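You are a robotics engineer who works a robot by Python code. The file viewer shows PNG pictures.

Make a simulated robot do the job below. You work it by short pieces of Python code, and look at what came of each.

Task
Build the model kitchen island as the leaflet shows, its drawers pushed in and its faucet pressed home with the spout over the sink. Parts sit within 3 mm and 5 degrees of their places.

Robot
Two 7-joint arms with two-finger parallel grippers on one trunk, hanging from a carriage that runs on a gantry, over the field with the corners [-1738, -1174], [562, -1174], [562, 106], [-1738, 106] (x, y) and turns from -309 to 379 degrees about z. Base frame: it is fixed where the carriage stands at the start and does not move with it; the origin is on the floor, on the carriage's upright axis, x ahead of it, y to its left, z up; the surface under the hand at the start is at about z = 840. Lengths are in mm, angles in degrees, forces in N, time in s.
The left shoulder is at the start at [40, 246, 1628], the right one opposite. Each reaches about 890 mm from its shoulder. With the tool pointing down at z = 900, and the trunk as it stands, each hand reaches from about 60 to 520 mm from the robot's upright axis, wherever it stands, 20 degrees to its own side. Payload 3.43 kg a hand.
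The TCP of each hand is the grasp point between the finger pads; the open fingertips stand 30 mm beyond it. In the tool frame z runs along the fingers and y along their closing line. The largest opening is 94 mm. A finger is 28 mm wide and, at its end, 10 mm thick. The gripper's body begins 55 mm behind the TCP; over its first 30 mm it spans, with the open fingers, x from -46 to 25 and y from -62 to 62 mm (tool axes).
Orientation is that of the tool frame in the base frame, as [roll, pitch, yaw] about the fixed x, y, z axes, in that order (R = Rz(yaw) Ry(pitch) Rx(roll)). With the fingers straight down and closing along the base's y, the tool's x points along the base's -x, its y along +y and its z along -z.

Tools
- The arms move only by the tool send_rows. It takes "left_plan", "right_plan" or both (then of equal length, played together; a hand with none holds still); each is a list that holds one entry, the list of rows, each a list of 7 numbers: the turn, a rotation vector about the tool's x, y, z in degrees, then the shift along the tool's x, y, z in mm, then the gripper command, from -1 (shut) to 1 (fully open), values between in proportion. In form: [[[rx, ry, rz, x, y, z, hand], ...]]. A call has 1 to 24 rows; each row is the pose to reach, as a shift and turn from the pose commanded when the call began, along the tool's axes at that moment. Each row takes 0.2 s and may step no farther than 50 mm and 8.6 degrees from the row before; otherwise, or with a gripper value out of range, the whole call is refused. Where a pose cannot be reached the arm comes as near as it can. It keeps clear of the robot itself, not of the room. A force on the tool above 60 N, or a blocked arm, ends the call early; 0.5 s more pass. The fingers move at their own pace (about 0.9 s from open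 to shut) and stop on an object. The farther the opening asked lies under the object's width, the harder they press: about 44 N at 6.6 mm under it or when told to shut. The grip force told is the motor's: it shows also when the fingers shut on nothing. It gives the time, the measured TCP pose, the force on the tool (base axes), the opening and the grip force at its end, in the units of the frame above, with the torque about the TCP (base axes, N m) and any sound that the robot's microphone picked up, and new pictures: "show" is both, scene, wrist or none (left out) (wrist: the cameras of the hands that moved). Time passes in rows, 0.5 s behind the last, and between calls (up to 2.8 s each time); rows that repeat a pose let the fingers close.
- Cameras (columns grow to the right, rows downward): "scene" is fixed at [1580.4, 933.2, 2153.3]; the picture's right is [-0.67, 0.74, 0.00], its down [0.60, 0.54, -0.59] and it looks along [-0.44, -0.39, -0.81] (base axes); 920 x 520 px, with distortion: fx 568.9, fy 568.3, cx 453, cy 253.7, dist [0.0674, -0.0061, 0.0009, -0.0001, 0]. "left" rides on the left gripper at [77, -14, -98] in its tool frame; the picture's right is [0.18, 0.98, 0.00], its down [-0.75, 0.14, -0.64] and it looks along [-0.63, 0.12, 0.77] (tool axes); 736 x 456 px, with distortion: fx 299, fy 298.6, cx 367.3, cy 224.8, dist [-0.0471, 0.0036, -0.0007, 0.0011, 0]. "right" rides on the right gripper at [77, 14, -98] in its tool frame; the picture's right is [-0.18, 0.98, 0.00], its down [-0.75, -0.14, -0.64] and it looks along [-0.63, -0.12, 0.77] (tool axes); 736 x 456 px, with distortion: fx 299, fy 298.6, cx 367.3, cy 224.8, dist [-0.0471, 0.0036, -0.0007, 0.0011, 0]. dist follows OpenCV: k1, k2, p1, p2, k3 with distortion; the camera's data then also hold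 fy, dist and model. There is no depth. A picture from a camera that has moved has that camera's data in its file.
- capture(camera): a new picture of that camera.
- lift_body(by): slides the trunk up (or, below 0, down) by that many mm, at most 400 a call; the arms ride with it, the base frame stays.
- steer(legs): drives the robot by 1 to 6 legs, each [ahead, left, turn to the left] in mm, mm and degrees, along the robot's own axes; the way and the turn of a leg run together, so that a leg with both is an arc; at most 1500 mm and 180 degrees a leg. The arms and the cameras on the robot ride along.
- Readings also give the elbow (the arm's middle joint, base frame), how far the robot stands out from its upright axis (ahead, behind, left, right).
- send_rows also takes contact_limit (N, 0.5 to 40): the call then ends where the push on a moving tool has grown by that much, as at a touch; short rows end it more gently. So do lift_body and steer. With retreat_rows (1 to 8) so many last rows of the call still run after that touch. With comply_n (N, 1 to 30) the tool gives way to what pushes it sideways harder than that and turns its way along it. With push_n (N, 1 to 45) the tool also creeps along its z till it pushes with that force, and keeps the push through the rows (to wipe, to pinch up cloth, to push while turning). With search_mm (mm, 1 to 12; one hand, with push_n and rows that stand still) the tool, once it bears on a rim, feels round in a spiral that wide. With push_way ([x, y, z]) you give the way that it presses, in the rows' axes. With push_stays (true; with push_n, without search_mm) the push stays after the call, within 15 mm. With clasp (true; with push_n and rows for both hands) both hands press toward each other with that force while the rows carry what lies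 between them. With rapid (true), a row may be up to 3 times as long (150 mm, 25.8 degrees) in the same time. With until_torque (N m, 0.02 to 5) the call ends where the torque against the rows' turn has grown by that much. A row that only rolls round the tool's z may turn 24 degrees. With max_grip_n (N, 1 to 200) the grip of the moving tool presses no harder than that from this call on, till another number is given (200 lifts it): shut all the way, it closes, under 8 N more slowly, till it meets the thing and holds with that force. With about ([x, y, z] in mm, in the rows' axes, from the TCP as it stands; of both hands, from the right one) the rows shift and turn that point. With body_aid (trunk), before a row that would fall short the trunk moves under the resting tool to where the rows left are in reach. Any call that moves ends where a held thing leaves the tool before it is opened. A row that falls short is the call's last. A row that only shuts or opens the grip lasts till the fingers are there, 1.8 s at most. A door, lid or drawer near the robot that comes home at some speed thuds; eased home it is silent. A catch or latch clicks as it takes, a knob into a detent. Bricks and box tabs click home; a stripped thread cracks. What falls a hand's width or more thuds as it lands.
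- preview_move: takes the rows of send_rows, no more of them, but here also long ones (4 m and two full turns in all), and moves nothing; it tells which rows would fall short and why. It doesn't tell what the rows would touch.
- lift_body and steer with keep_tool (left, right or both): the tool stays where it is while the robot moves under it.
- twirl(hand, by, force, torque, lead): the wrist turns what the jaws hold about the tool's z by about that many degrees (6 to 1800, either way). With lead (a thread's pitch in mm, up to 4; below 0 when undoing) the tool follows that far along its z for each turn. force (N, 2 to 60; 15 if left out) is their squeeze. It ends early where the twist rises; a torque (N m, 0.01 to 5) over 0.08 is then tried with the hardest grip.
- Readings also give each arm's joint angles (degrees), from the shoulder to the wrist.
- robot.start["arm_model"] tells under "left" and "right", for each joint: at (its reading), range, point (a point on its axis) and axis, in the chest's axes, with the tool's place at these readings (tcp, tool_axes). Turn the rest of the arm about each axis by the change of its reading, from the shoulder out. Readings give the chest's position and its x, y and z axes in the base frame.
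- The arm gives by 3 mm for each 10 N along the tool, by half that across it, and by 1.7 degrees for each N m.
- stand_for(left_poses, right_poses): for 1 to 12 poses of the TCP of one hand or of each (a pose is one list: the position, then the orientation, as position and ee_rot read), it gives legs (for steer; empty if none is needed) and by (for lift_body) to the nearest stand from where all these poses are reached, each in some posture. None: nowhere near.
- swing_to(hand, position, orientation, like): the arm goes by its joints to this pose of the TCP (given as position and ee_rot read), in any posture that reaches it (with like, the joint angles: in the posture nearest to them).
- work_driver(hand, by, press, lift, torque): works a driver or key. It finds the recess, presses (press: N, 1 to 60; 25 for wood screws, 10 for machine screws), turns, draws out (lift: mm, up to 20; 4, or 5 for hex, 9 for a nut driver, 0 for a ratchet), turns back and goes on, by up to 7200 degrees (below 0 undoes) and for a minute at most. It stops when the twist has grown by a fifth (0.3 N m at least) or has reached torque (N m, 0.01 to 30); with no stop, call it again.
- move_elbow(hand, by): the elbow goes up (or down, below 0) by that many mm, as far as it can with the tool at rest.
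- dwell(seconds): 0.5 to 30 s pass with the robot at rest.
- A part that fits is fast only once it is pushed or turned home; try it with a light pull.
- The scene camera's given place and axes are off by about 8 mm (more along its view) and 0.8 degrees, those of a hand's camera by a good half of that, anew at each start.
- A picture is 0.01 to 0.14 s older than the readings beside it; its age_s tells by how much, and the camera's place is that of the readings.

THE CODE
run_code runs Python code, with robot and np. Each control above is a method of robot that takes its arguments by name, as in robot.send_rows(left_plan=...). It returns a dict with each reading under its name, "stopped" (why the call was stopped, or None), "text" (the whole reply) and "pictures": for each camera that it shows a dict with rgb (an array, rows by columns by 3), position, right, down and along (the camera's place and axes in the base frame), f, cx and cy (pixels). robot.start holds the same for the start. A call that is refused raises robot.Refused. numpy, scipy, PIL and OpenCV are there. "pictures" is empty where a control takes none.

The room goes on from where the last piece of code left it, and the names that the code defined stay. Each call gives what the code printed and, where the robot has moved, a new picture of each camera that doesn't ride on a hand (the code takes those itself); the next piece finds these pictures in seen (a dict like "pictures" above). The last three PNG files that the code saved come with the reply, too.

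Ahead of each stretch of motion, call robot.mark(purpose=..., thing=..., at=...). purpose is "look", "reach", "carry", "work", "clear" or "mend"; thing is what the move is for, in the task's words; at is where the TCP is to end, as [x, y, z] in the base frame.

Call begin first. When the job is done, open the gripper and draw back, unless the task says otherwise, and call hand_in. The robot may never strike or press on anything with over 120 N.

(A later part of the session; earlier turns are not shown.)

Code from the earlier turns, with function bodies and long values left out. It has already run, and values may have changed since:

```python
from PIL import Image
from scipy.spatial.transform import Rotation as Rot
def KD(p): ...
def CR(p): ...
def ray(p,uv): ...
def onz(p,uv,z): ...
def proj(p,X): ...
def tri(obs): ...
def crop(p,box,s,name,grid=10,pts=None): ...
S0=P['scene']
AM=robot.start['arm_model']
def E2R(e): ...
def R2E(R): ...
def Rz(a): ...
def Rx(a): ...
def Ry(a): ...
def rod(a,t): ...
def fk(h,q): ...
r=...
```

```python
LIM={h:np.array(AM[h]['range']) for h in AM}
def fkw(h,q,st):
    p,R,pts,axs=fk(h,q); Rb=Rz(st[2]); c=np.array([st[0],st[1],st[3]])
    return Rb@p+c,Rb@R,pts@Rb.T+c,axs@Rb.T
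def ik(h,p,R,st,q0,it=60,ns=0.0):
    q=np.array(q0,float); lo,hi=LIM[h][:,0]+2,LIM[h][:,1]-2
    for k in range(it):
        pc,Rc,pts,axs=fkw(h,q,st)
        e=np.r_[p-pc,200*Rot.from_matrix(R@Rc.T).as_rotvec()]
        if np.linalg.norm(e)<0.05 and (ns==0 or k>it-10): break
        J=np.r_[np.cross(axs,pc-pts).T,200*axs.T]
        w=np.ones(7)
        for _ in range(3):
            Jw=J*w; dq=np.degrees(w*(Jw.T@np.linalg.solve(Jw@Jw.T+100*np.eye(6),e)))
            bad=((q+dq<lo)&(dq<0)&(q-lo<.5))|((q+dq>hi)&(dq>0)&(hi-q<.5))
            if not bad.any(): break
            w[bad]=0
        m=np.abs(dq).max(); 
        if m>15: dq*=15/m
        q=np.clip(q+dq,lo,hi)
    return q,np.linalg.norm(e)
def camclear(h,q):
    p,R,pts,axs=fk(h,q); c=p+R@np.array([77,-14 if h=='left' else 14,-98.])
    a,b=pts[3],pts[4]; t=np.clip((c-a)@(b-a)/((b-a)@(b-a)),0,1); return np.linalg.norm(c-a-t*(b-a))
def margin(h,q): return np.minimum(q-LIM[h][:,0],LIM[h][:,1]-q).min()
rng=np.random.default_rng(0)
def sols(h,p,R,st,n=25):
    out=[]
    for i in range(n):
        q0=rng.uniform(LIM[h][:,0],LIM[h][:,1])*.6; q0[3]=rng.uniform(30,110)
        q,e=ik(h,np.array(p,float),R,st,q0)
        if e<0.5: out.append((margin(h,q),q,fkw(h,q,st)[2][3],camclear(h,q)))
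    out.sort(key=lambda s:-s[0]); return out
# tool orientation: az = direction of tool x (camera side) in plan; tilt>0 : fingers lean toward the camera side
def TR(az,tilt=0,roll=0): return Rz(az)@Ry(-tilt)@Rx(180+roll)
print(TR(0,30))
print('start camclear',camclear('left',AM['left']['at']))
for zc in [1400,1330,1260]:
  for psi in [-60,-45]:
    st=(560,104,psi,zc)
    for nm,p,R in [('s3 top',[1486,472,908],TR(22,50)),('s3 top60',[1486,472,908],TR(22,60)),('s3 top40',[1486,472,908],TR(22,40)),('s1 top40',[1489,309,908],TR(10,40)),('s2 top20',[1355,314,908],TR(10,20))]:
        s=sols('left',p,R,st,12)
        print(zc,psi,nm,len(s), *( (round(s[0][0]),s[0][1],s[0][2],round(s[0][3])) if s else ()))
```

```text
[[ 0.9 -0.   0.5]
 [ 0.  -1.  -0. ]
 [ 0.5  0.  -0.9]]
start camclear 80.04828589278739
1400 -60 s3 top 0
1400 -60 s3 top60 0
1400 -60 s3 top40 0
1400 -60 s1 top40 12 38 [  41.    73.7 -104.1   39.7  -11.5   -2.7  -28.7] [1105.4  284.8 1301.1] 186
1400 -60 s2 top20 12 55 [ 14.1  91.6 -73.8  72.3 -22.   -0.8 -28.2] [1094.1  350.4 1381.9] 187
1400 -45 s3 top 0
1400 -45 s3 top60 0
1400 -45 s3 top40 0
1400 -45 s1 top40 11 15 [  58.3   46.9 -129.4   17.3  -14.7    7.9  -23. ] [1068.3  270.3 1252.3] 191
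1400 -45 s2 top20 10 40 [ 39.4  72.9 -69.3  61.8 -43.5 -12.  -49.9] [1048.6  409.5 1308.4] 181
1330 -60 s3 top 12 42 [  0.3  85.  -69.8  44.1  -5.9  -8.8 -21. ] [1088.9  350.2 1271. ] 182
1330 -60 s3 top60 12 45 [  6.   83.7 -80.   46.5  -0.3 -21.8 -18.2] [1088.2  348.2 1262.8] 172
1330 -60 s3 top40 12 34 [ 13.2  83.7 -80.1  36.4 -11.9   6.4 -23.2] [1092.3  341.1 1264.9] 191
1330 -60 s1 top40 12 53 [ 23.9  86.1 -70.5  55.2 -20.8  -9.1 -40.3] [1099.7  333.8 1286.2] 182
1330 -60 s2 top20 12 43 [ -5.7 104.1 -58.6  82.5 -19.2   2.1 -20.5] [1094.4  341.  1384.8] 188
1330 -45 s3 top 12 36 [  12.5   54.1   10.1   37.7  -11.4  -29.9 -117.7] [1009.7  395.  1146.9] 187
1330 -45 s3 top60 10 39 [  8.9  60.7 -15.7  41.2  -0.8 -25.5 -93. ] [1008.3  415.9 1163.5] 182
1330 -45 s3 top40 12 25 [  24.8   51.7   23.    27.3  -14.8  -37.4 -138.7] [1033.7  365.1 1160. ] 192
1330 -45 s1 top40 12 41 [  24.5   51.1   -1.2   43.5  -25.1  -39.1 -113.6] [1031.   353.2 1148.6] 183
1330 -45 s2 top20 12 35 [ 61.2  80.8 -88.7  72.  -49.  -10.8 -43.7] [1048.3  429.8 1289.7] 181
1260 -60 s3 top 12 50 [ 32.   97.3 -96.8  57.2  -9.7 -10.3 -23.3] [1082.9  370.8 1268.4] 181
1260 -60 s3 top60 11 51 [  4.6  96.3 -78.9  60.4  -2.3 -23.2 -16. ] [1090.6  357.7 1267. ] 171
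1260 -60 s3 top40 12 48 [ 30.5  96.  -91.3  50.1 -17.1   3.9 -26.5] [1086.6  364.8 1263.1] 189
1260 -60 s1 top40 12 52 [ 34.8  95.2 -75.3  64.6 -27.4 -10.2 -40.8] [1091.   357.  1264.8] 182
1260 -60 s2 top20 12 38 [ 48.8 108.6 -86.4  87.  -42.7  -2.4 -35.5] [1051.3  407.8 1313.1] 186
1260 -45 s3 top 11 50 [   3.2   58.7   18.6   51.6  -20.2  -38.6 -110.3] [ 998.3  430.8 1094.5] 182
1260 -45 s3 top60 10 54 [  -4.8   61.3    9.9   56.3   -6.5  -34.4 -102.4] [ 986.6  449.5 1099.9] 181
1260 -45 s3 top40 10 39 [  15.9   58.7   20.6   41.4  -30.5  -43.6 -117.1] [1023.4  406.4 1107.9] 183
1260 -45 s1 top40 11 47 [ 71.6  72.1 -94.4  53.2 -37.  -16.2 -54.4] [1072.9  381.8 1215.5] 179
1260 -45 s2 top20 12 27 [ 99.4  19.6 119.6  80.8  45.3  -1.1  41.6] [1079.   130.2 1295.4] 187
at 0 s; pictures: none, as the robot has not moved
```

```python
def onplane(p,uv,p0,n):
    d=ray(p,uv)[0];o=np.array(p['position']);return o+d*((np.array(p0)-o)@n)/(d@n)
print(onplane(S0,(133,269.5),[1505,0,0],np.array([1,0,0.])),onplane(S0,(283,168.5),[1090,0,0],np.array([1,0,0.])))
def vert(p,uvb,uvt,z0=840):
    b=onz(p,uvb,z0); zs=np.arange(z0,z0+300,.5); e=[np.linalg.norm(proj(p,[b[0],b[1],z])-uvt) for z in zs]; return b,zs[np.argmin(e)]-z0,min(e)
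print('stool',vert(S0,(325,378.5),(318.5,363),843),vert(S0,(280,417),(270,403),843),vert(S0,(326.5,463),(319.5,451),843))
print('cab',vert(S0,(353,234),(347,208),848))
print('back',vert(S0,(618.5,173),(630,139.5),845))
print('door',vert(S0,(605,177.5),(613,153),845))
for n,uv in dict(h1=(430,268),h2=(455.8,244.5),h3=(480,222.5)).items(): print(n,onz(S0,uv,850))
# right-arm parking posture and leaflet look pose
st=(560,104,-60,1330)
for nm,p,R in [('leaf',[1297,90,1130],TR(90,-5)),('leaf2',[1297,60,1100],TR(90,-10)),('h1',[945,285,925],TR(60,40)),('h1b',[945,285,925],TR(90,40)),('h1c',[945,285,925],TR(22,40)),('h2',[840,285,925],TR(60,40)),('h3',[735,285,925],TR(90,40)),('h3',[735,285,925],TR(120,40)),('h3',[735,285,925],TR(60,20))]:
    s=sols('left',p,R,st,16)
    print(nm,len(s))
    for x in s[:2]: print('   ',round(x[0]),x[1],x[2],round(x[3]))
```

```text
[1505.  -134.  1041.5] [1090.   -95.1 1089.3]
stool (array([1356.8,  313.1,  843. ]), np.float64(86.0), np.float64(0.16493517319652617)) (array([1488. ,  308.2,  843. ]), np.float64(87.5), np.float64(0.5593796512470525)) (array([1484.5,  469.4,  843. ]), np.float64(84.0), np.float64(0.02436571650194002))
cab (array([1010.2,   32. ,  848. ]), np.float64(115.5), np.float64(0.034977903936621126))
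back (array([283.5, 473.2, 845. ]), np.float64(140.0), np.float64(0.14591434570248143))
door (array([328. , 452.4, 845. ]), np.float64(105.0), np.float64(0.3146462247161321))
h1 [949.8 282.5 850. ]
h2 [840.4 281.4 850. ]
h3 [731.7 280.4 850. ]
leaf 10
    19 [ -7.  115.4 -12.1  90.4 -64.9  27.2  66. ] [1084.4  305.9 1464.7] 187
    11 [-17.1 136.4 -30.6  95.9 -26.   39.4  85.7] [1052.9  232.9 1546.2] 176
leaf2 12
    15 [-10.7 105.1  -1.3  88.4 -68.7  19.8  64.1] [1100.2  315.4 1410.3] 188
    10 [-12.6 101.    5.7  87.1 -74.4  16.   61.6] [1103.3  319.5 1389. ] 187
h1 0
h1b 3
    2 [ 80.5 -20.8 139.2 139.2  26.8 -13.1 146.3] [ 863.5 -131.5 1253.3] 193
    2 [ 80.5 -20.8 139.2 139.2  26.9 -13.1 146.3] [ 863.4 -131.5 1253.2] 193
h1c 0
h2 0
h3 0
h3 0
h3 0
at 0 s; pictures: none, as the robot has not moved
```

```python
ST={}
PICS=[]
def upd(r,show=True):
    for k,v in r.items():
        if k not in('pictures','text','stopped'): ST[k]=v
    if show:
        print('t',r.get('clock'),'stopped:',r['stopped'],'| L',r.get('left_position'),r.get('left_ee_rot'),'F',r.get('left_contact_force'),'w',r.get('left_gripper_width'),r.get('left_grip_force'),'q',r.get('left_joint angles'),'elb',r.get('left_elbow'))
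        ex=[k for k in r if k not in robot.start]
        for k in ex: print('   ',k,':',r[k])
    return r
upd(robot.start,False)
def pose(h='left'): return np.array(ST[h+'_position'],float),E2R(ST[h+'_ee_rot'])
def stand():
    c=ST['chest position'];a=ST['chest axes']; return (c[0],c[1],np.degrees(np.arctan2(a[0][1],a[0][0])),c[2])
def snap(h='left',name=None):
    p=robot.capture(camera=h)['pictures'][h]; p=dict(p); p['cam']=h
    if h!='scene': p['tcp']=pose(h); p['w']=ST[h+'_gripper_width']
    PICS.append(p); 
    if name: Image.fromarray(p['rgb']).resize((1472,912),Image.BICUBIC).save(name)
    print('pic',len(PICS)-1,h); return p
for c in ['left','right']: snap(c)
robot.mark(purpose='reach',thing='stools (and leaflet on the way)',at=[812,404,1157])
r=upd(robot.steer(legs=[[560,100,0]])); print(r['text'])
snap('left','l.png');snap('right','r.png');
```

```text
pic 0 left
pic 1 right
t 3.4 stopped: None | L [802.5, 399.8, 1157.3] [179.9, 0.1, -180.0] F [-0.2, -0.2, -0.8] w 94.3 0.0 q [-30.1, 0.2, 5.4, 129.2, 17.1, -99.6, -21.5] elb [444.9, 348.7, 1321.6]
clock: 3.4
left_position: [802.5, 399.8, 1157.3]
left_ee_rot: [179.9, 0.1, -180.0]
left_contact_force: [-0.2, -0.2, -0.8]
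left_ft_torque: [0.04, -0.01, -0.03]
left_gripper_width: 94.3
left_grip_force: 0.0
left_joint angles: [-30.1, 0.2, 5.4, 129.2, 17.1, -99.6, -21.5]
left_elbow: [444.9, 348.7, 1321.6]
right_position: [940.0, 129.7, 1099.7]
right_ee_rot: [-180.0, -0.1, 180.0]
right_contact_force: [0.0, 0.0, -0.6]
right_ft_torque: [0.0, 0.03, -0.01]
right_gripper_width: 94.0
right_grip_force: 0.1
right_joint angles: [7.2, -5.7, -37.6, 84.5, -1.9, -93.7, 39.8]
right_elbow: [653.9, -95.7, 1299.8]
trunk travel left (down, up): [-781.0, 0.0]
robot x, y, heading: [547.5, 98.2, -0.1]
stands out: [445.0, 168.0, 362.0, 309.0]
chest position: [549.8, 98.6, 1628.0]
chest axes: [[1.0, 0.0, 0.0001], [0.0, 1.0, 0.0], [-0.0001, 0.0, 1.0]]
pic 2 left
pic 3 right
at 3 s; pictures: scene, l.png, r.png
```

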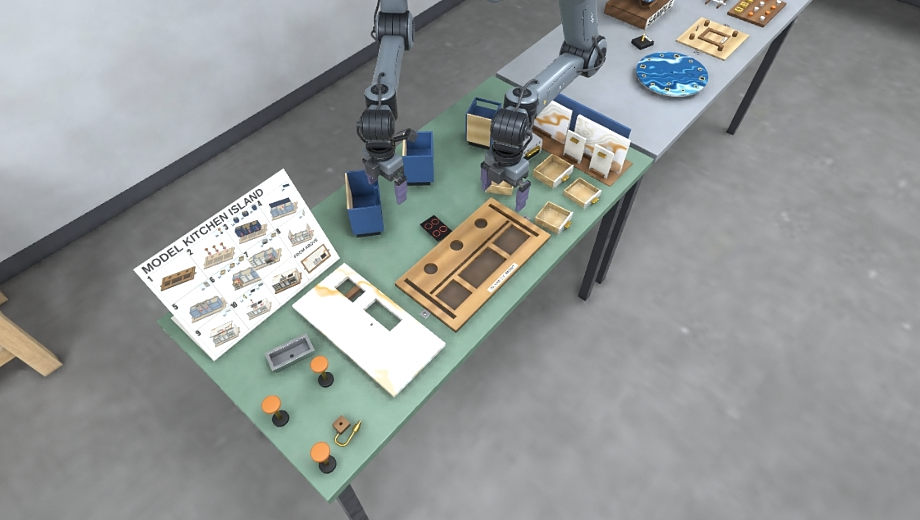

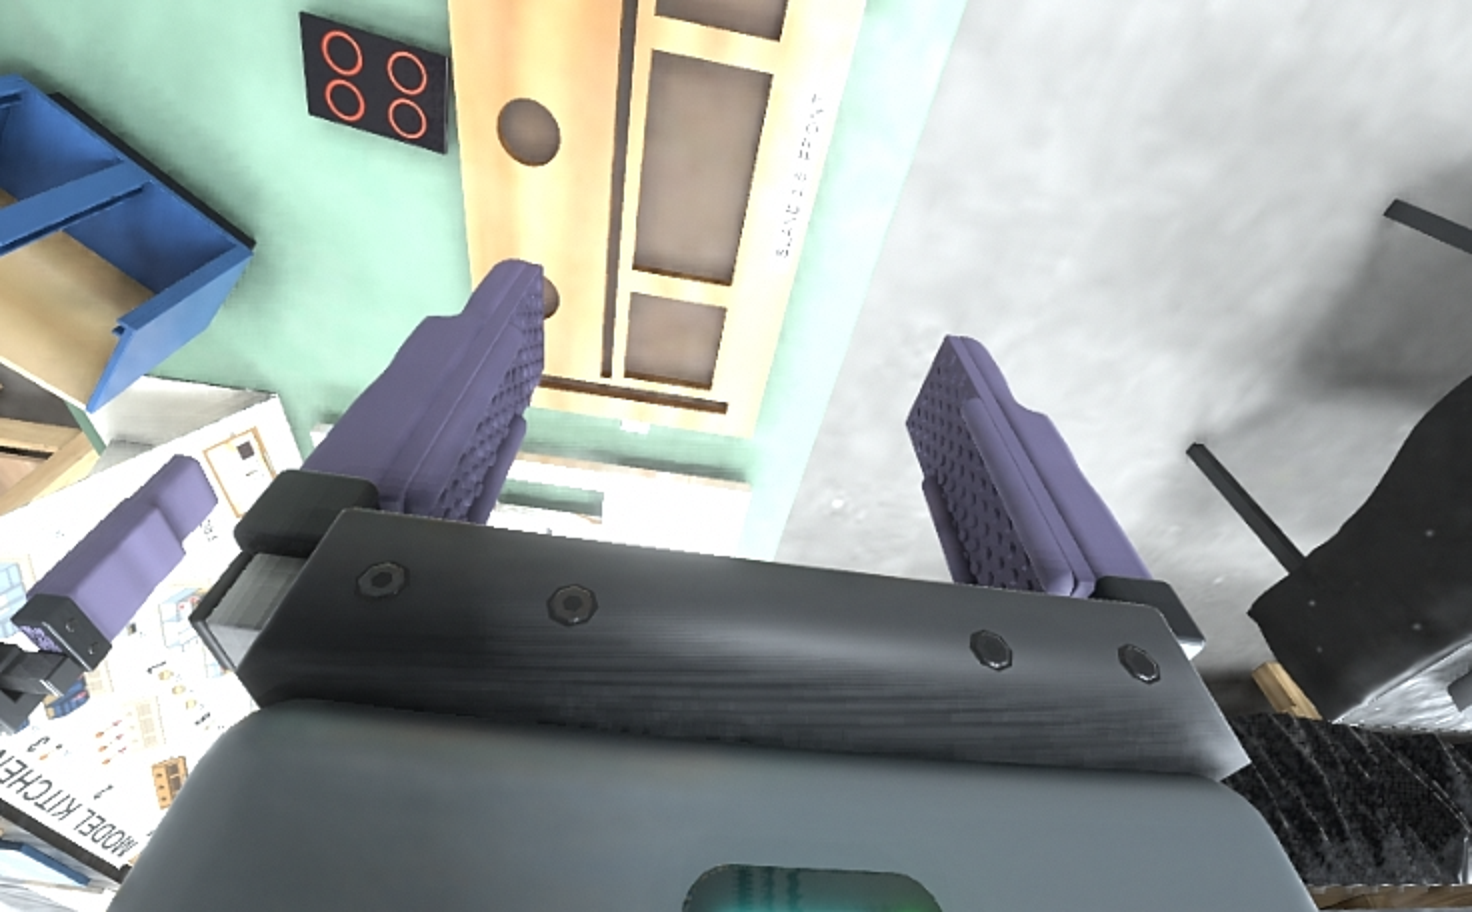

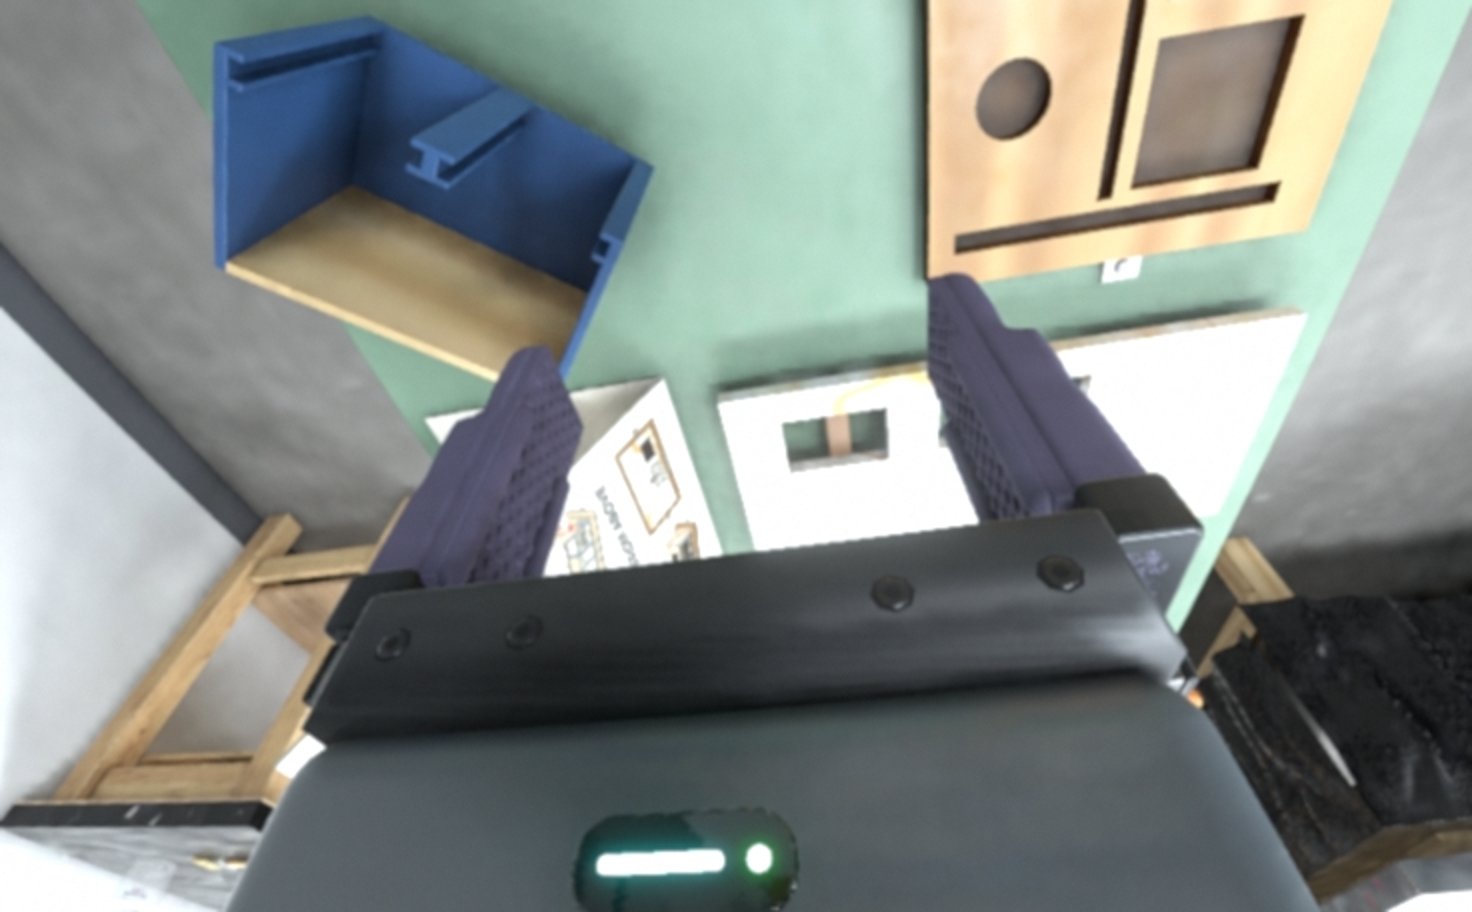

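```python
for zc in [1628,1480,1330]:
  st=(560,104,-60,zc)
  for nm,p,R in [('l1',[1190,50,1100],TR(90,-15)),('l2',[1400,50,1100],TR(90,-15)),('l1b',[1170,70,1100],TR(70,-10)),('l2b',[1380,70,1100],TR(60,-5))]:
    s=sols('left',p,R,st,16)
    print(zc,nm,len(s))
    for x in s[:2]: print('   ',round(x[0]),x[1],x[2],round(x[3]))
for q in [[0,65,0,90,0,0,0],[10,60,-20,100,0,-30,0],[20,55,-40,100,-20,-50,30]]:
    p,R,pts,_=fk('right',q); print(q,p,R2E(R),pts[3],pts[5])
```

```text
1628 l1 12
    43 [  5.5  75.8 -41.6  88.6 -40.7  -5.5  58.1] [1090.   325.4 1527.7] 186
    40 [ -1.1  73.5 -31.7  88.1 -43.9  -7.3  55.5] [1082.7  331.4 1515.3] 185
1628 l2 0
1628 l1b 15
    28 [ -7.6  69.1 -19.   88.4 -56.4 -11.8  34. ] [1070.1  338.5 1494.6] 182
    27 [ -7.9  68.8 -18.5  88.4 -56.6 -12.   33.8] [1069.3  338.8 1493.4] 181
1628 l2b 13
    17 [ 36.1  39.2  35.3  19.1 -27.2 -69.9 -85. ] [1075.2  160.6 1440.3] 150
    10 [  58.    44.5 -131.8   12.3  -30.6   52.    36.9] [1088.4  123.1 1473.6] 190
1480 l1 7
    36 [ -5.8 101.  -28.9 108.5 -39.1   3.7  76.7] [1099.9  332.2 1526.9] 187
    33 [ 54.4  94.5 -80.  107.3 -50.5  -0.1  71.4] [1091.2  356.7 1481.9] 187
1480 l2 11
    17 [ 36.7  27.2  56.3  56.4 -14.9 -98.2 -74.2] [1040.9  119.5 1258.4] 116
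    17 [ 36.7  27.2  56.1  56.5 -14.1 -98.2 -74.8] [1040.6  119.3 1258.2] 116
1480 l1b 11
    34 [ -4.1 100.5 -28.8 109.8 -47.2   4.8  57.6] [1099.5  333.9 1524.7] 188
    34 [ -5.5 101.  -27.9 109.9 -46.5   5.   57.9] [1099.9  332.2 1527.3] 188
1480 l2b 10
    11 [  32.3   28.    49.7   60.3  -17.4 -103.9  -97.5] [1034.5  134.4 1247.1] 129
    9 [ 84.6  36.5 117.6  36.2  75.2  13.2 134.5] [1113.6   84.7 1441.2] 180
1330 l1 7
    27 [ 12.7 117.7 -32.2 117.  -46.4  18.2  84.8] [1057.   351.1 1475. ] 184
    27 [ 10.8 119.2 -32.1 117.2 -44.   18.7  85.6] [1055.2  346.2 1483.3] 184
1330 l2 14
    26 [-39.7 120.6  -2.9  63.9 -36.9  47.   70.4] [1113.2  223.  1441.7] 179
    23 [-42.9 117.1   7.9  60.7 -48.7  43.7  61.6] [1117.9  229.2 1425. ] 184
1330 l1b 5
    21 [142.6  13.2 126.4 119.7  35.9  24.6  94.4] [ 987.    59.9 1576.3] 180
    18 [ 25.2 109.2 -34.2 117.2 -66.2  16.9  61.3] [1066.7  370.1 1427. ] 189
1330 l2b 12
    22 [-42.1 124.9  -2.8  64.6 -48.   47.2  35.9] [1110.8  200.1 1452. ] 192
    19 [-47.  119.7  12.8  59.1 -63.7  40.6  24.3] [1119.1  209.6 1426.4] 195
[0, 65, 0, 90, 0, 0, 0] [ 622.5 -581.7 -156.4] [-90.  25. -90.] [  71.3 -553.3 -143.2] [ 432.5 -581.7 -156.4]
[10, 60, -20, 100, 0, -30, 0] [ 630.  -470.7 -256.5] [-108.6   24.8 -106.1] [ 100.  -534.3 -170.8] [ 450.  -444.9 -201.5]
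[20, 55, -40, 100, -20, -50, 30] [ 571.3 -375.4 -410.3] [-139.8   24.  -129.2] [ 134.6 -512.2 -189.9] [ 438.9 -343.6 -277.8]
at 3 s; pictures: none, as the robot has not moved
```

```python
def Q(h='left'): return np.array(ST[h+'_joint angles'],float)
def simswing(h,q1,q0=None,st=None,n=8):
    q0=Q(h) if q0 is None else q0; st=st or stand()
    for t in np.linspace(0,1,n+1):
        q=q0+(np.array(q1)-q0)*t; p,R,pts,_=fkw(h,q,st); print(round(t,2),'tcp',p,'z',R[:,2].round(2).tolist(),'elb',pts[3],'cc',round(camclear(h,q)))
def swing(h,p,R,like=None):
    kw={} if like is None else {'like':[float(x) for x in like]}
    r=upd(robot.swing_to(hand=h,position=[float(x) for x in p],orientation=[float(x) for x in R2E(R)],**kw))
    CMD[h]=(np.array(p,float),np.array(R)); return r
CMD={}
robot.mark(purpose='reach',thing='stools (turn the trunk toward them)',at=[946,36,1157])
r=upd(robot.steer(legs=[[7,7,-60]])); print(stand())
snap('left','l.png');snap('right','r.png')
qpark=np.array([5,68,-15,112,0,-20,0.])
simswing('right',qpark)
q1,e=ik('left',np.array([1190,55,1105.]),TR(90,-15),stand(),[5,76,-42,89,-41,-5,58]);print(q1,e)
simswing('left',q1)
```

```text
t 6.3 stopped: None | L [944.2, 31.0, 1156.8] [-180.0, 0.0, 119.7] F [0.1, 0.5, -0.4] w 94.3 0.1 q [-30.1, 0.2, 5.3, 129.2, 17.1, -99.6, -21.4] elb [728.0, 313.8, 1318.8]
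(557.6, 98.9, np.float64(-60.297048330055496), 1628.1)
pic 4 left
pic 5 right
0.0 tcp [ 778.  -224.9 1099.9] z [0.0, 0.0, -1.0] elb [ 442.   -89.1 1298.5] cc 109
0.12 tcp [ 730.5 -305.6 1085.6] z [0.06, -0.16, -0.99] elb [ 393.7 -116.6 1294.3] cc 116
0.25 tcp [ 679.9 -385.5 1092.1] z [0.12, -0.33, -0.94] elb [ 344.8 -143.  1299.2] cc 124
0.38 tcp [ 630.1 -460.2 1119.3] z [0.16, -0.5, -0.85] elb [ 296.8 -167.7 1313.1] cc 132
0.5 tcp [ 584.8 -525.3 1165.7] z [0.22, -0.65, -0.73] elb [ 251.  -190.3 1335.6] cc 141
0.62 tcp [ 547.9 -577.  1228.1] z [0.29, -0.76, -0.58] elb [ 208.7 -210.  1366.1] cc 149
0.75 tcp [ 522.3 -612.  1301.4] z [0.37, -0.83, -0.42] elb [ 171.1 -226.5 1403.9] cc 158
0.88 tcp [ 509.5 -628.4 1379.6] z [0.48, -0.84, -0.27] elb [ 139.2 -239.4 1447.9] cc 166
1.0 tcp [ 509.7 -625.6 1455.9] z [0.6, -0.79, -0.14] elb [ 114.1 -248.3 1496.8] cc 174
[  3.4  78.3 -41.6  89.8 -38.7  -4.   59.1] 0.0025976329357242727
0.0 tcp [ 943.2   28.2 1156.9] z [0.0, -0.0, -1.0] elb [ 723.9  312.4 1319.4] cc 80
0.12 tcp [ 985.8  -24.1 1150.3] z [0.22, -0.1, -0.97] elb [ 783.6  317.3 1314.2] cc 95
0.25 tcp [1013.8  -73.2 1146. ] z [0.35, -0.24, -0.91] elb [ 843.4  319.  1319.2] cc 112
0.38 tcp [1030.3 -109.6 1138. ] z [0.38, -0.38, -0.84] elb [ 901.1  318.7 1334.6] cc 129
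0.5 tcp [1043.2 -125.4 1123.5] z [0.34, -0.48, -0.81] elb [ 954.6  317.4 1360. ] cc 146
0.62 tcp [1061.9 -116.  1104.7] z [0.25, -0.52, -0.82] elb [1002.   316.3 1394.8] cc 160
0.75 tcp [1092.8  -80.4 1089. ] z [0.15, -0.49, -0.86] elb [1041.3  316.5 1437.6] cc 172
0.88 tcp [1137.3  -21.5 1086.2] z [0.07, -0.39, -0.92] elb [1071.1  318.7 1487. ] cc 181
1.0 tcp [1190.   55. 1105.] z [-0.0, -0.26, -0.97] elb [1090.1  323.6 1540.8] cc 186
at 6 s; pictures: scene, l.png, r.png
```

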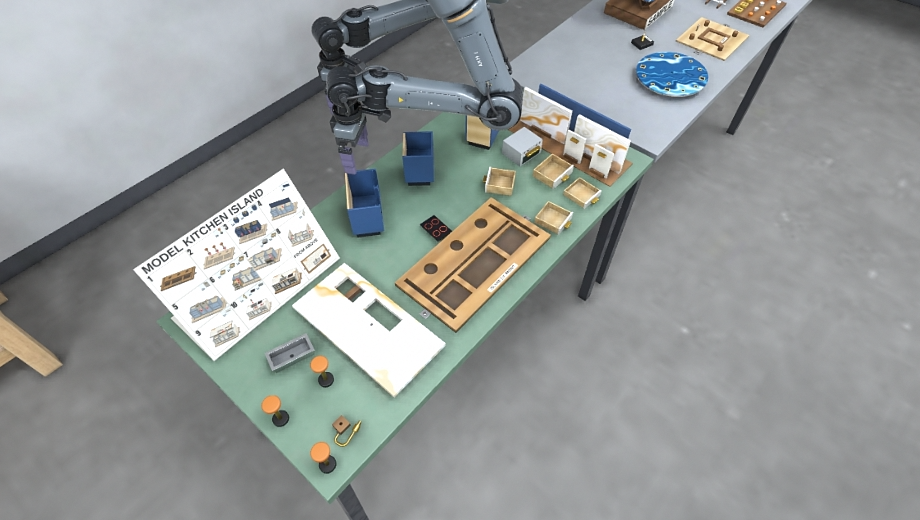

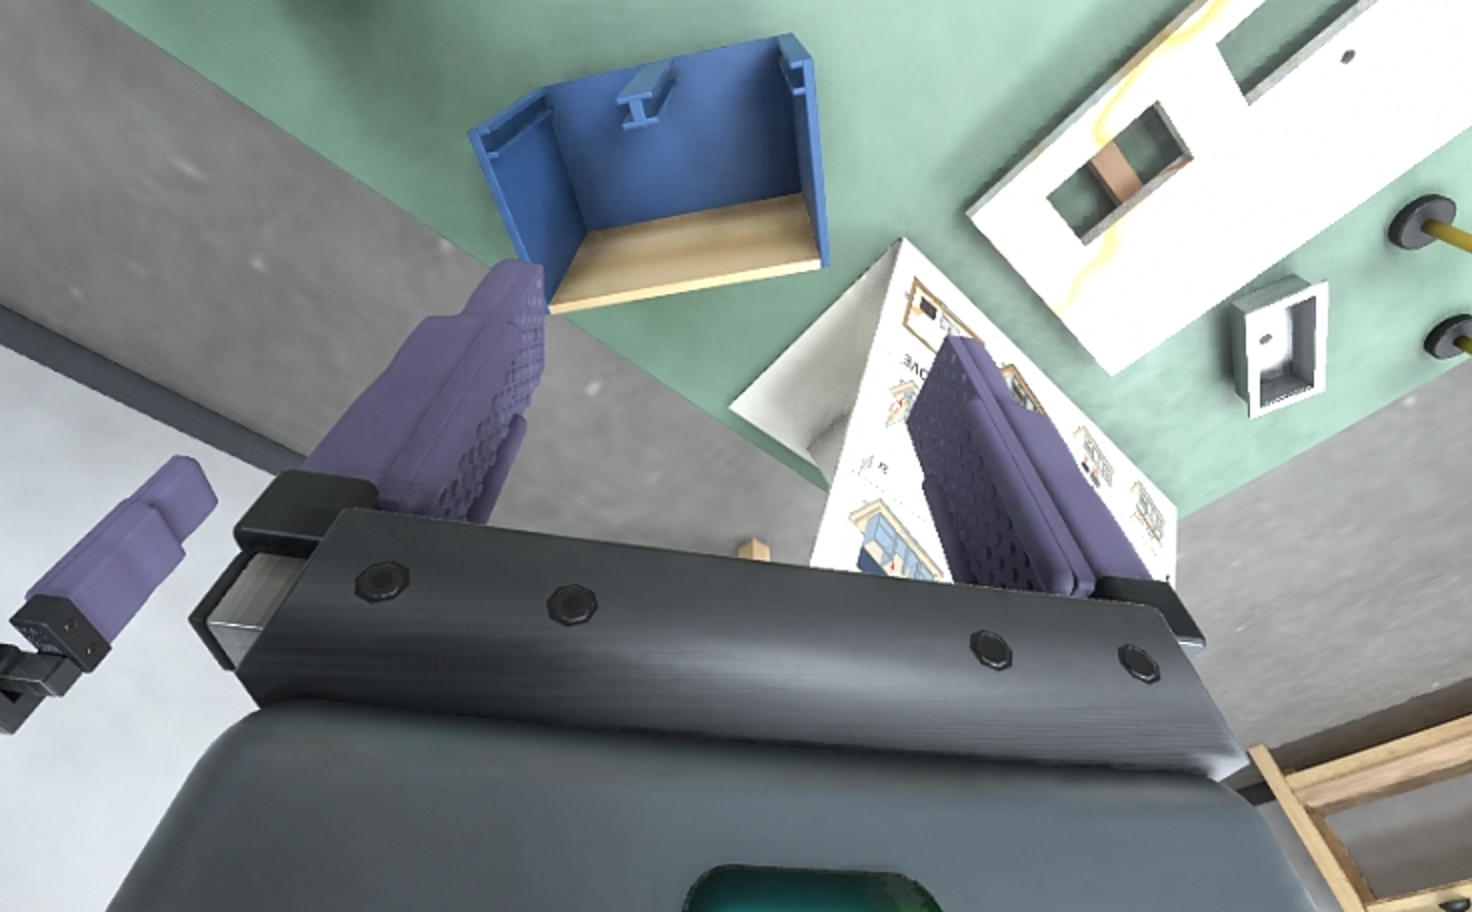

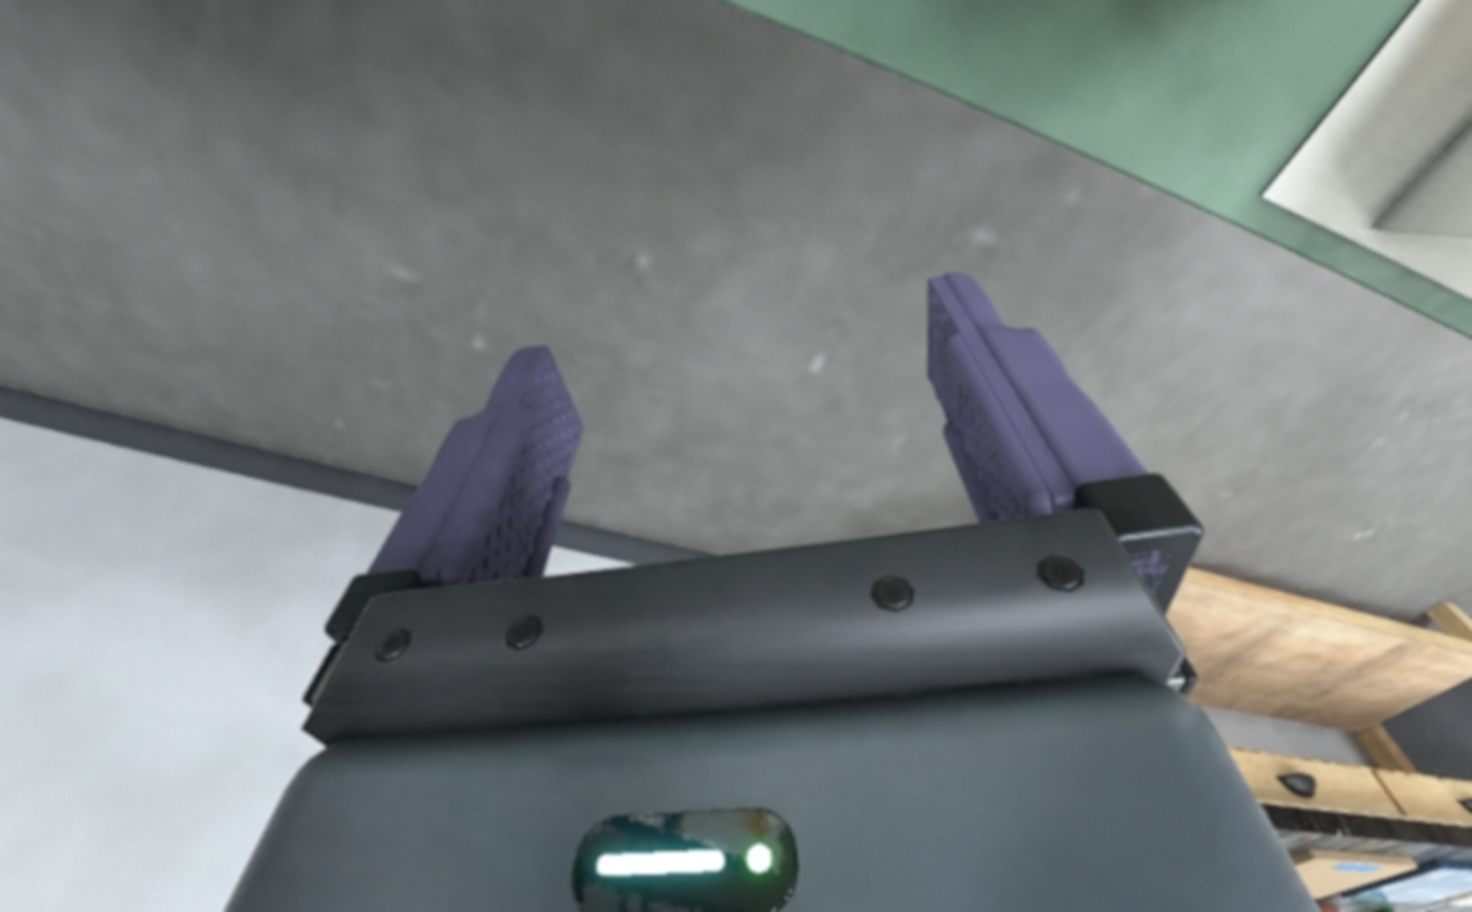

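```python
from scipy.spatial.transform import Slerp
GRIP={'left':1.0,'right':1.0}
def g_of(w): return float(np.clip(w/94*2-1,-1,1))
def mkpath(p0,R0,g0,wps,blend=25,ease=True):
    # wps: dicts p,R,g,v(mm/row)
    Ps=[np.array(p0,float)];Rs=[R0];Gs=[g0];Vs=[]
    for w in wps:
        Ps.append(np.array(w.get('p',Ps[-1]),float));Rs.append(w.get('R',Rs[-1]));Gs.append(w.get('g',Gs[-1]));Vs.append(w.get('v',42))
    T=[0]
    for i in range(len(wps)):
        d=np.linalg.norm(Ps[i+1]-Ps[i]);a=np.degrees(Rot.from_matrix(Rs[i].T@Rs[i+1]).magnitude())
        T.append(T[-1]+max(d/Vs[i],a/wps[i].get('w',7.3),wps[i].get('n',0.3)))
    T=np.array(T); dt=0.05; sm=int(wps[-1].get('sm',1.6)/dt) if ease else 1
    t=np.arange(-sm*dt,T[-1]+sm*dt+dt,dt); tc=np.clip(t,0,T[-1])
    Pp=np.array([np.interp(tc,T,np.array(Ps)[:,k]) for k in range(3)]).T
    Gg=np.interp(tc,T,Gs)
    qq=Slerp(T,Rot.from_matrix(np.array(Rs)))(tc).as_quat()
    for i in range(1,len(qq)):
        if qq[i]@qq[i-1]<0: qq[i]*=-1
    ker=np.ones(sm)/sm
    f=lambda A:np.array([np.convolve(A[:,k],ker,'valid') for k in range(A.shape[1])]).T
    Pp=f(Pp);qq=f(qq);Gg=f(Gg[:,None])[:,0]
    tot=(len(Pp)-1)*dt; n=max(1,int(np.ceil(tot-0.15)))
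    idx=np.round(np.linspace(0,len(Pp)-1,n+1)[1:]).astype(int)
    out=[(Pp[i],Rot.from_quat(qq[i]).as_matrix(),Gg[i]) for i in idx]
    out[-1]=(Ps[-1],Rs[-1],Gs[-1]); return out
def torows(p0,R0,path):
    return [[*map(float,np.degrees(Rot.from_matrix(R0.T@R).as_rotvec())),*map(float,R0.T@(p-p0)),float(np.clip(g,-1,1))] for p,R,g in path]
def go(wps,h='left',dry=False,force=False,**kw):
    if isinstance(wps,dict): wps=[wps]
    p0,R0=pose(h); path=mkpath(p0,R0,GRIP[h],wps)
    rows=torows(p0,R0,path)
    pr=rows if len(rows)<=24 else [rows[i] for i in np.round(np.linspace(0,len(rows)-1,24)).astype(int)]
    t=robot.preview_move(**{h+'_plan':[pr]})['text']
    if dry or ('every row' not in t and not force):
        print('rows',len(rows),'PREVIEW:',t); 
        if dry: return path
        raise RuntimeError('preview failed')
    nch=int(np.ceil(len(path)/24)); 
    for ch in np.array_split(np.arange(len(path)),nch):
        sub=[path[i] for i in ch]
        r=upd(robot.send_rows(**{h+'_plan':[torows(p0,R0,sub)]},**kw)); p0,R0,GRIP[h]=sub[-1]
        if r['stopped']: print(r['text'][:300]); break
    return r
robot.mark(purpose='clear',thing='idle right arm, up out of the way',at=[510,-626,1456])
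p,R,_,_=fkw('right',qpark,stand()); r=swing('right',p,R,qpark); print(ST['right_joint angles'],ST['right_elbow'],ST['right_position'])
go([dict(p=[1060,70,1130],R=TR(105,-5)),dict(p=[1190,55,1105],R=TR(90,-15))],dry=True);
```

```text
t 10.2 stopped: None | L [944.9, 30.3, 1157.8] [-180.0, 0.1, 119.8] F [0.4, 0.6, -0.5] w 94.3 0.0 q [-30.1, 0.2, 5.4, 129.2, 17.1, -99.6, -21.5] elb [725.0, 314.6, 1318.6]
[4.6, 67.8, -14.2, 111.8, -0.5, -19.7, -0.3] [115.0, -245.4, 1494.2] [509.9, -624.5, 1456.2]
rows 8 PREVIEW: every row is in reach
at 10 s; pictures: scene
```

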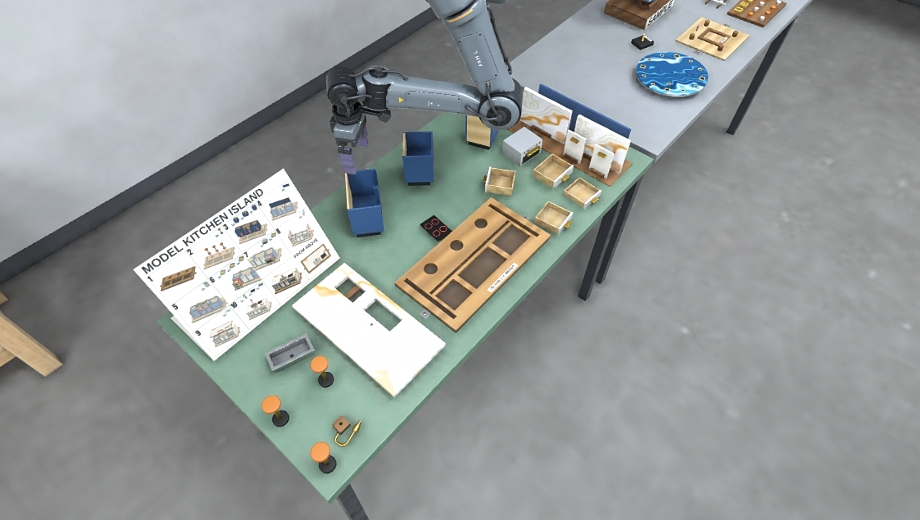

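```python
robot.mark(purpose='look',thing='leaflet',at=[1190,55,1105])
go([dict(p=[1060,70,1130],R=TR(105,-5)),dict(p=[1190,55,1105],R=TR(90,-15))])
p=snap('left')
Image.fromarray(p['rgb'][::-1,::-1]).resize((1840,1140),Image.LANCZOS).save('l.png')
```

```text
t 12.2 stopped: None | L [1190.8, 53.2, 1103.8] [-180.0, 15.0, 89.9] F [0.8, 0.3, -0.9] w 94.3 0.0 q [13.4, -6.3, 60.4, 91.7, 6.6, -92.8, -96.0] elb [831.3, 103.0, 1301.3]
    left joints allow a turn about the tool's z of : [150.0, -330.0]
pic 6 left
at 12 s; pictures: scene, l.png
```

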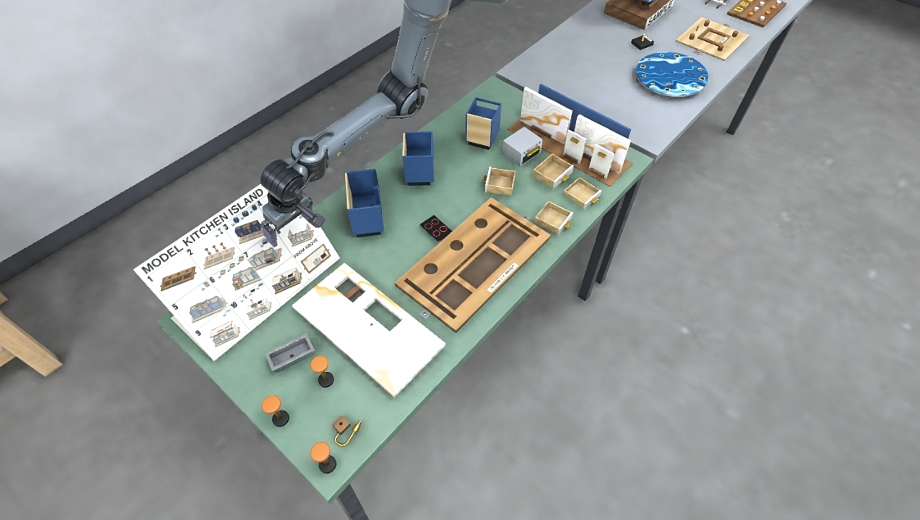

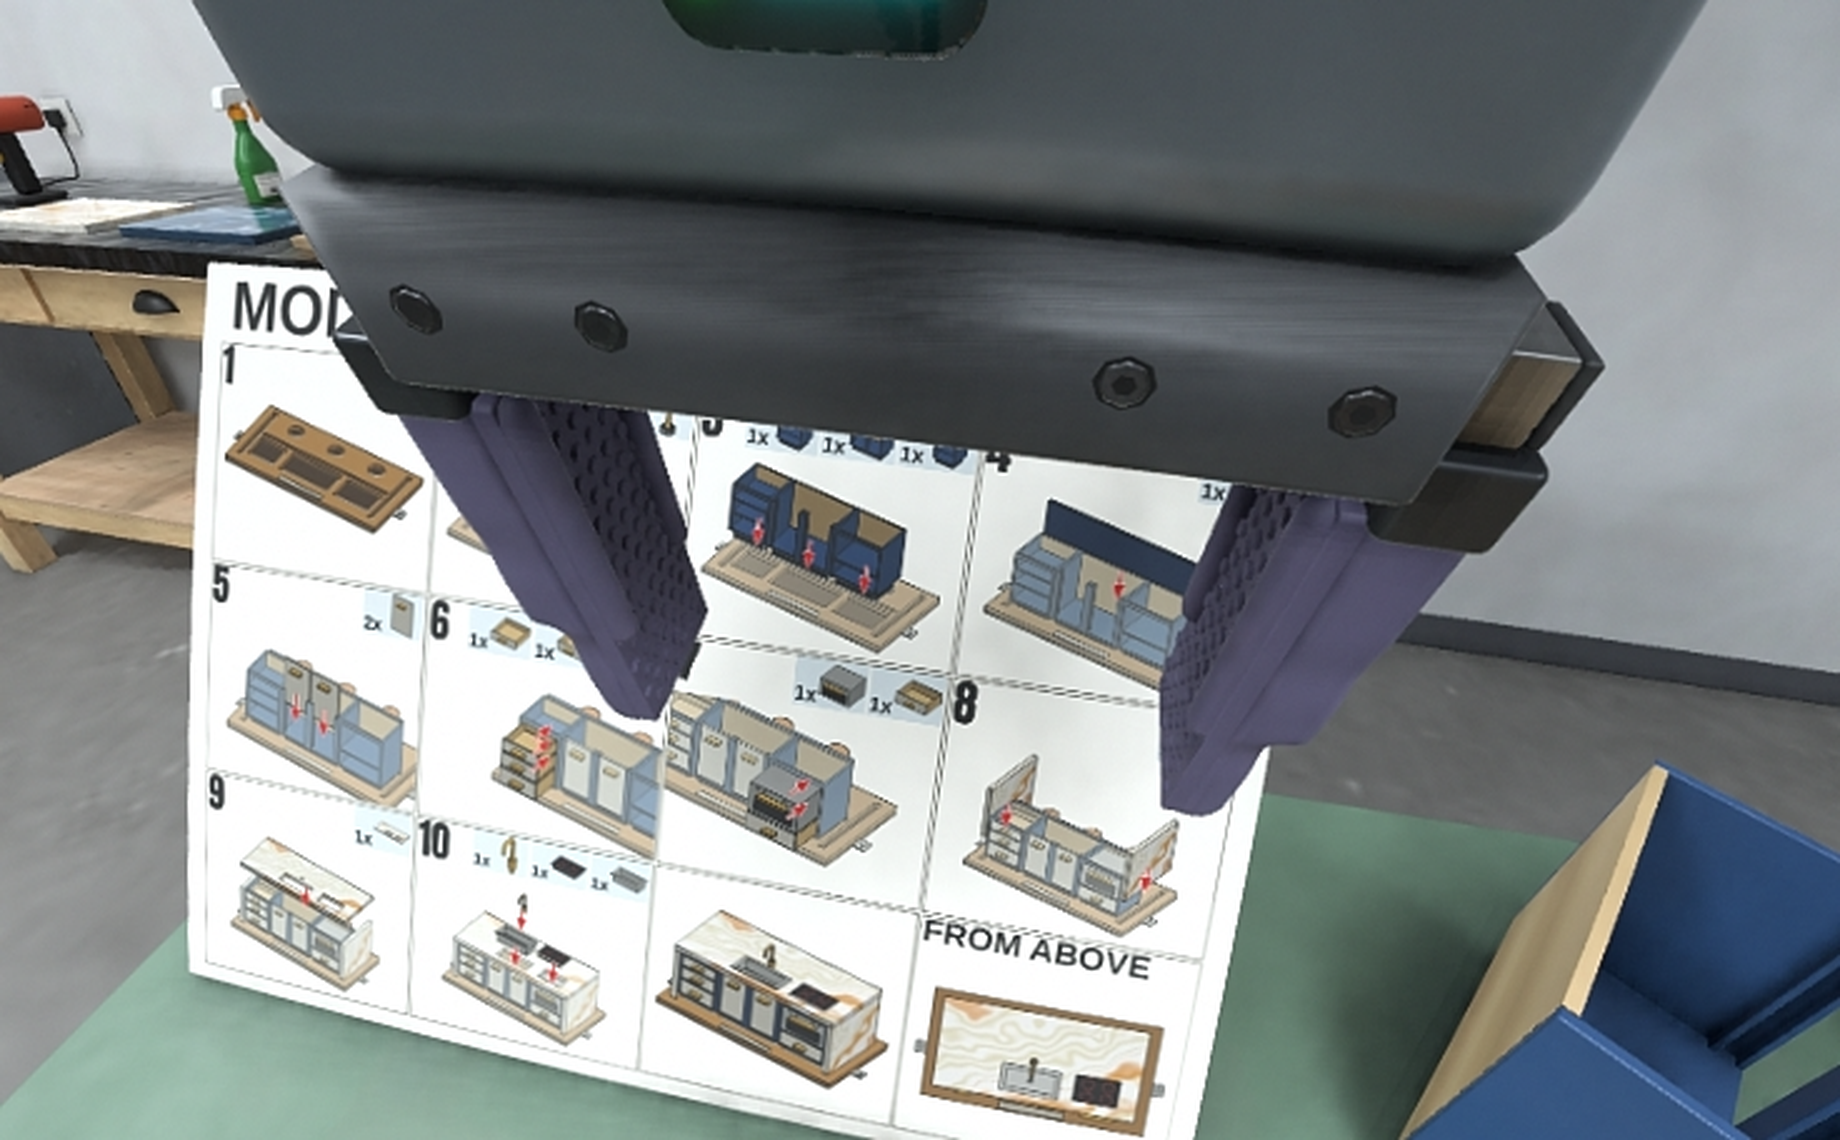

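```python
L=np.ascontiguousarray(PICS[6]['rgb'][::-1,::-1])
Image.fromarray(L).crop((260,160,500,370)).resize((1680,1470),Image.LANCZOS).save('a.png')
Image.fromarray(L).crop((250,340,490,456)).resize((1920,928),Image.LANCZOS).save('b.png')
Image.fromarray(L).crop((75,220,280,430)).resize((1435,1470),Image.LANCZOS).save('c.png')
```

```text
at 12 s; pictures: a.png, b.png, c.png
```

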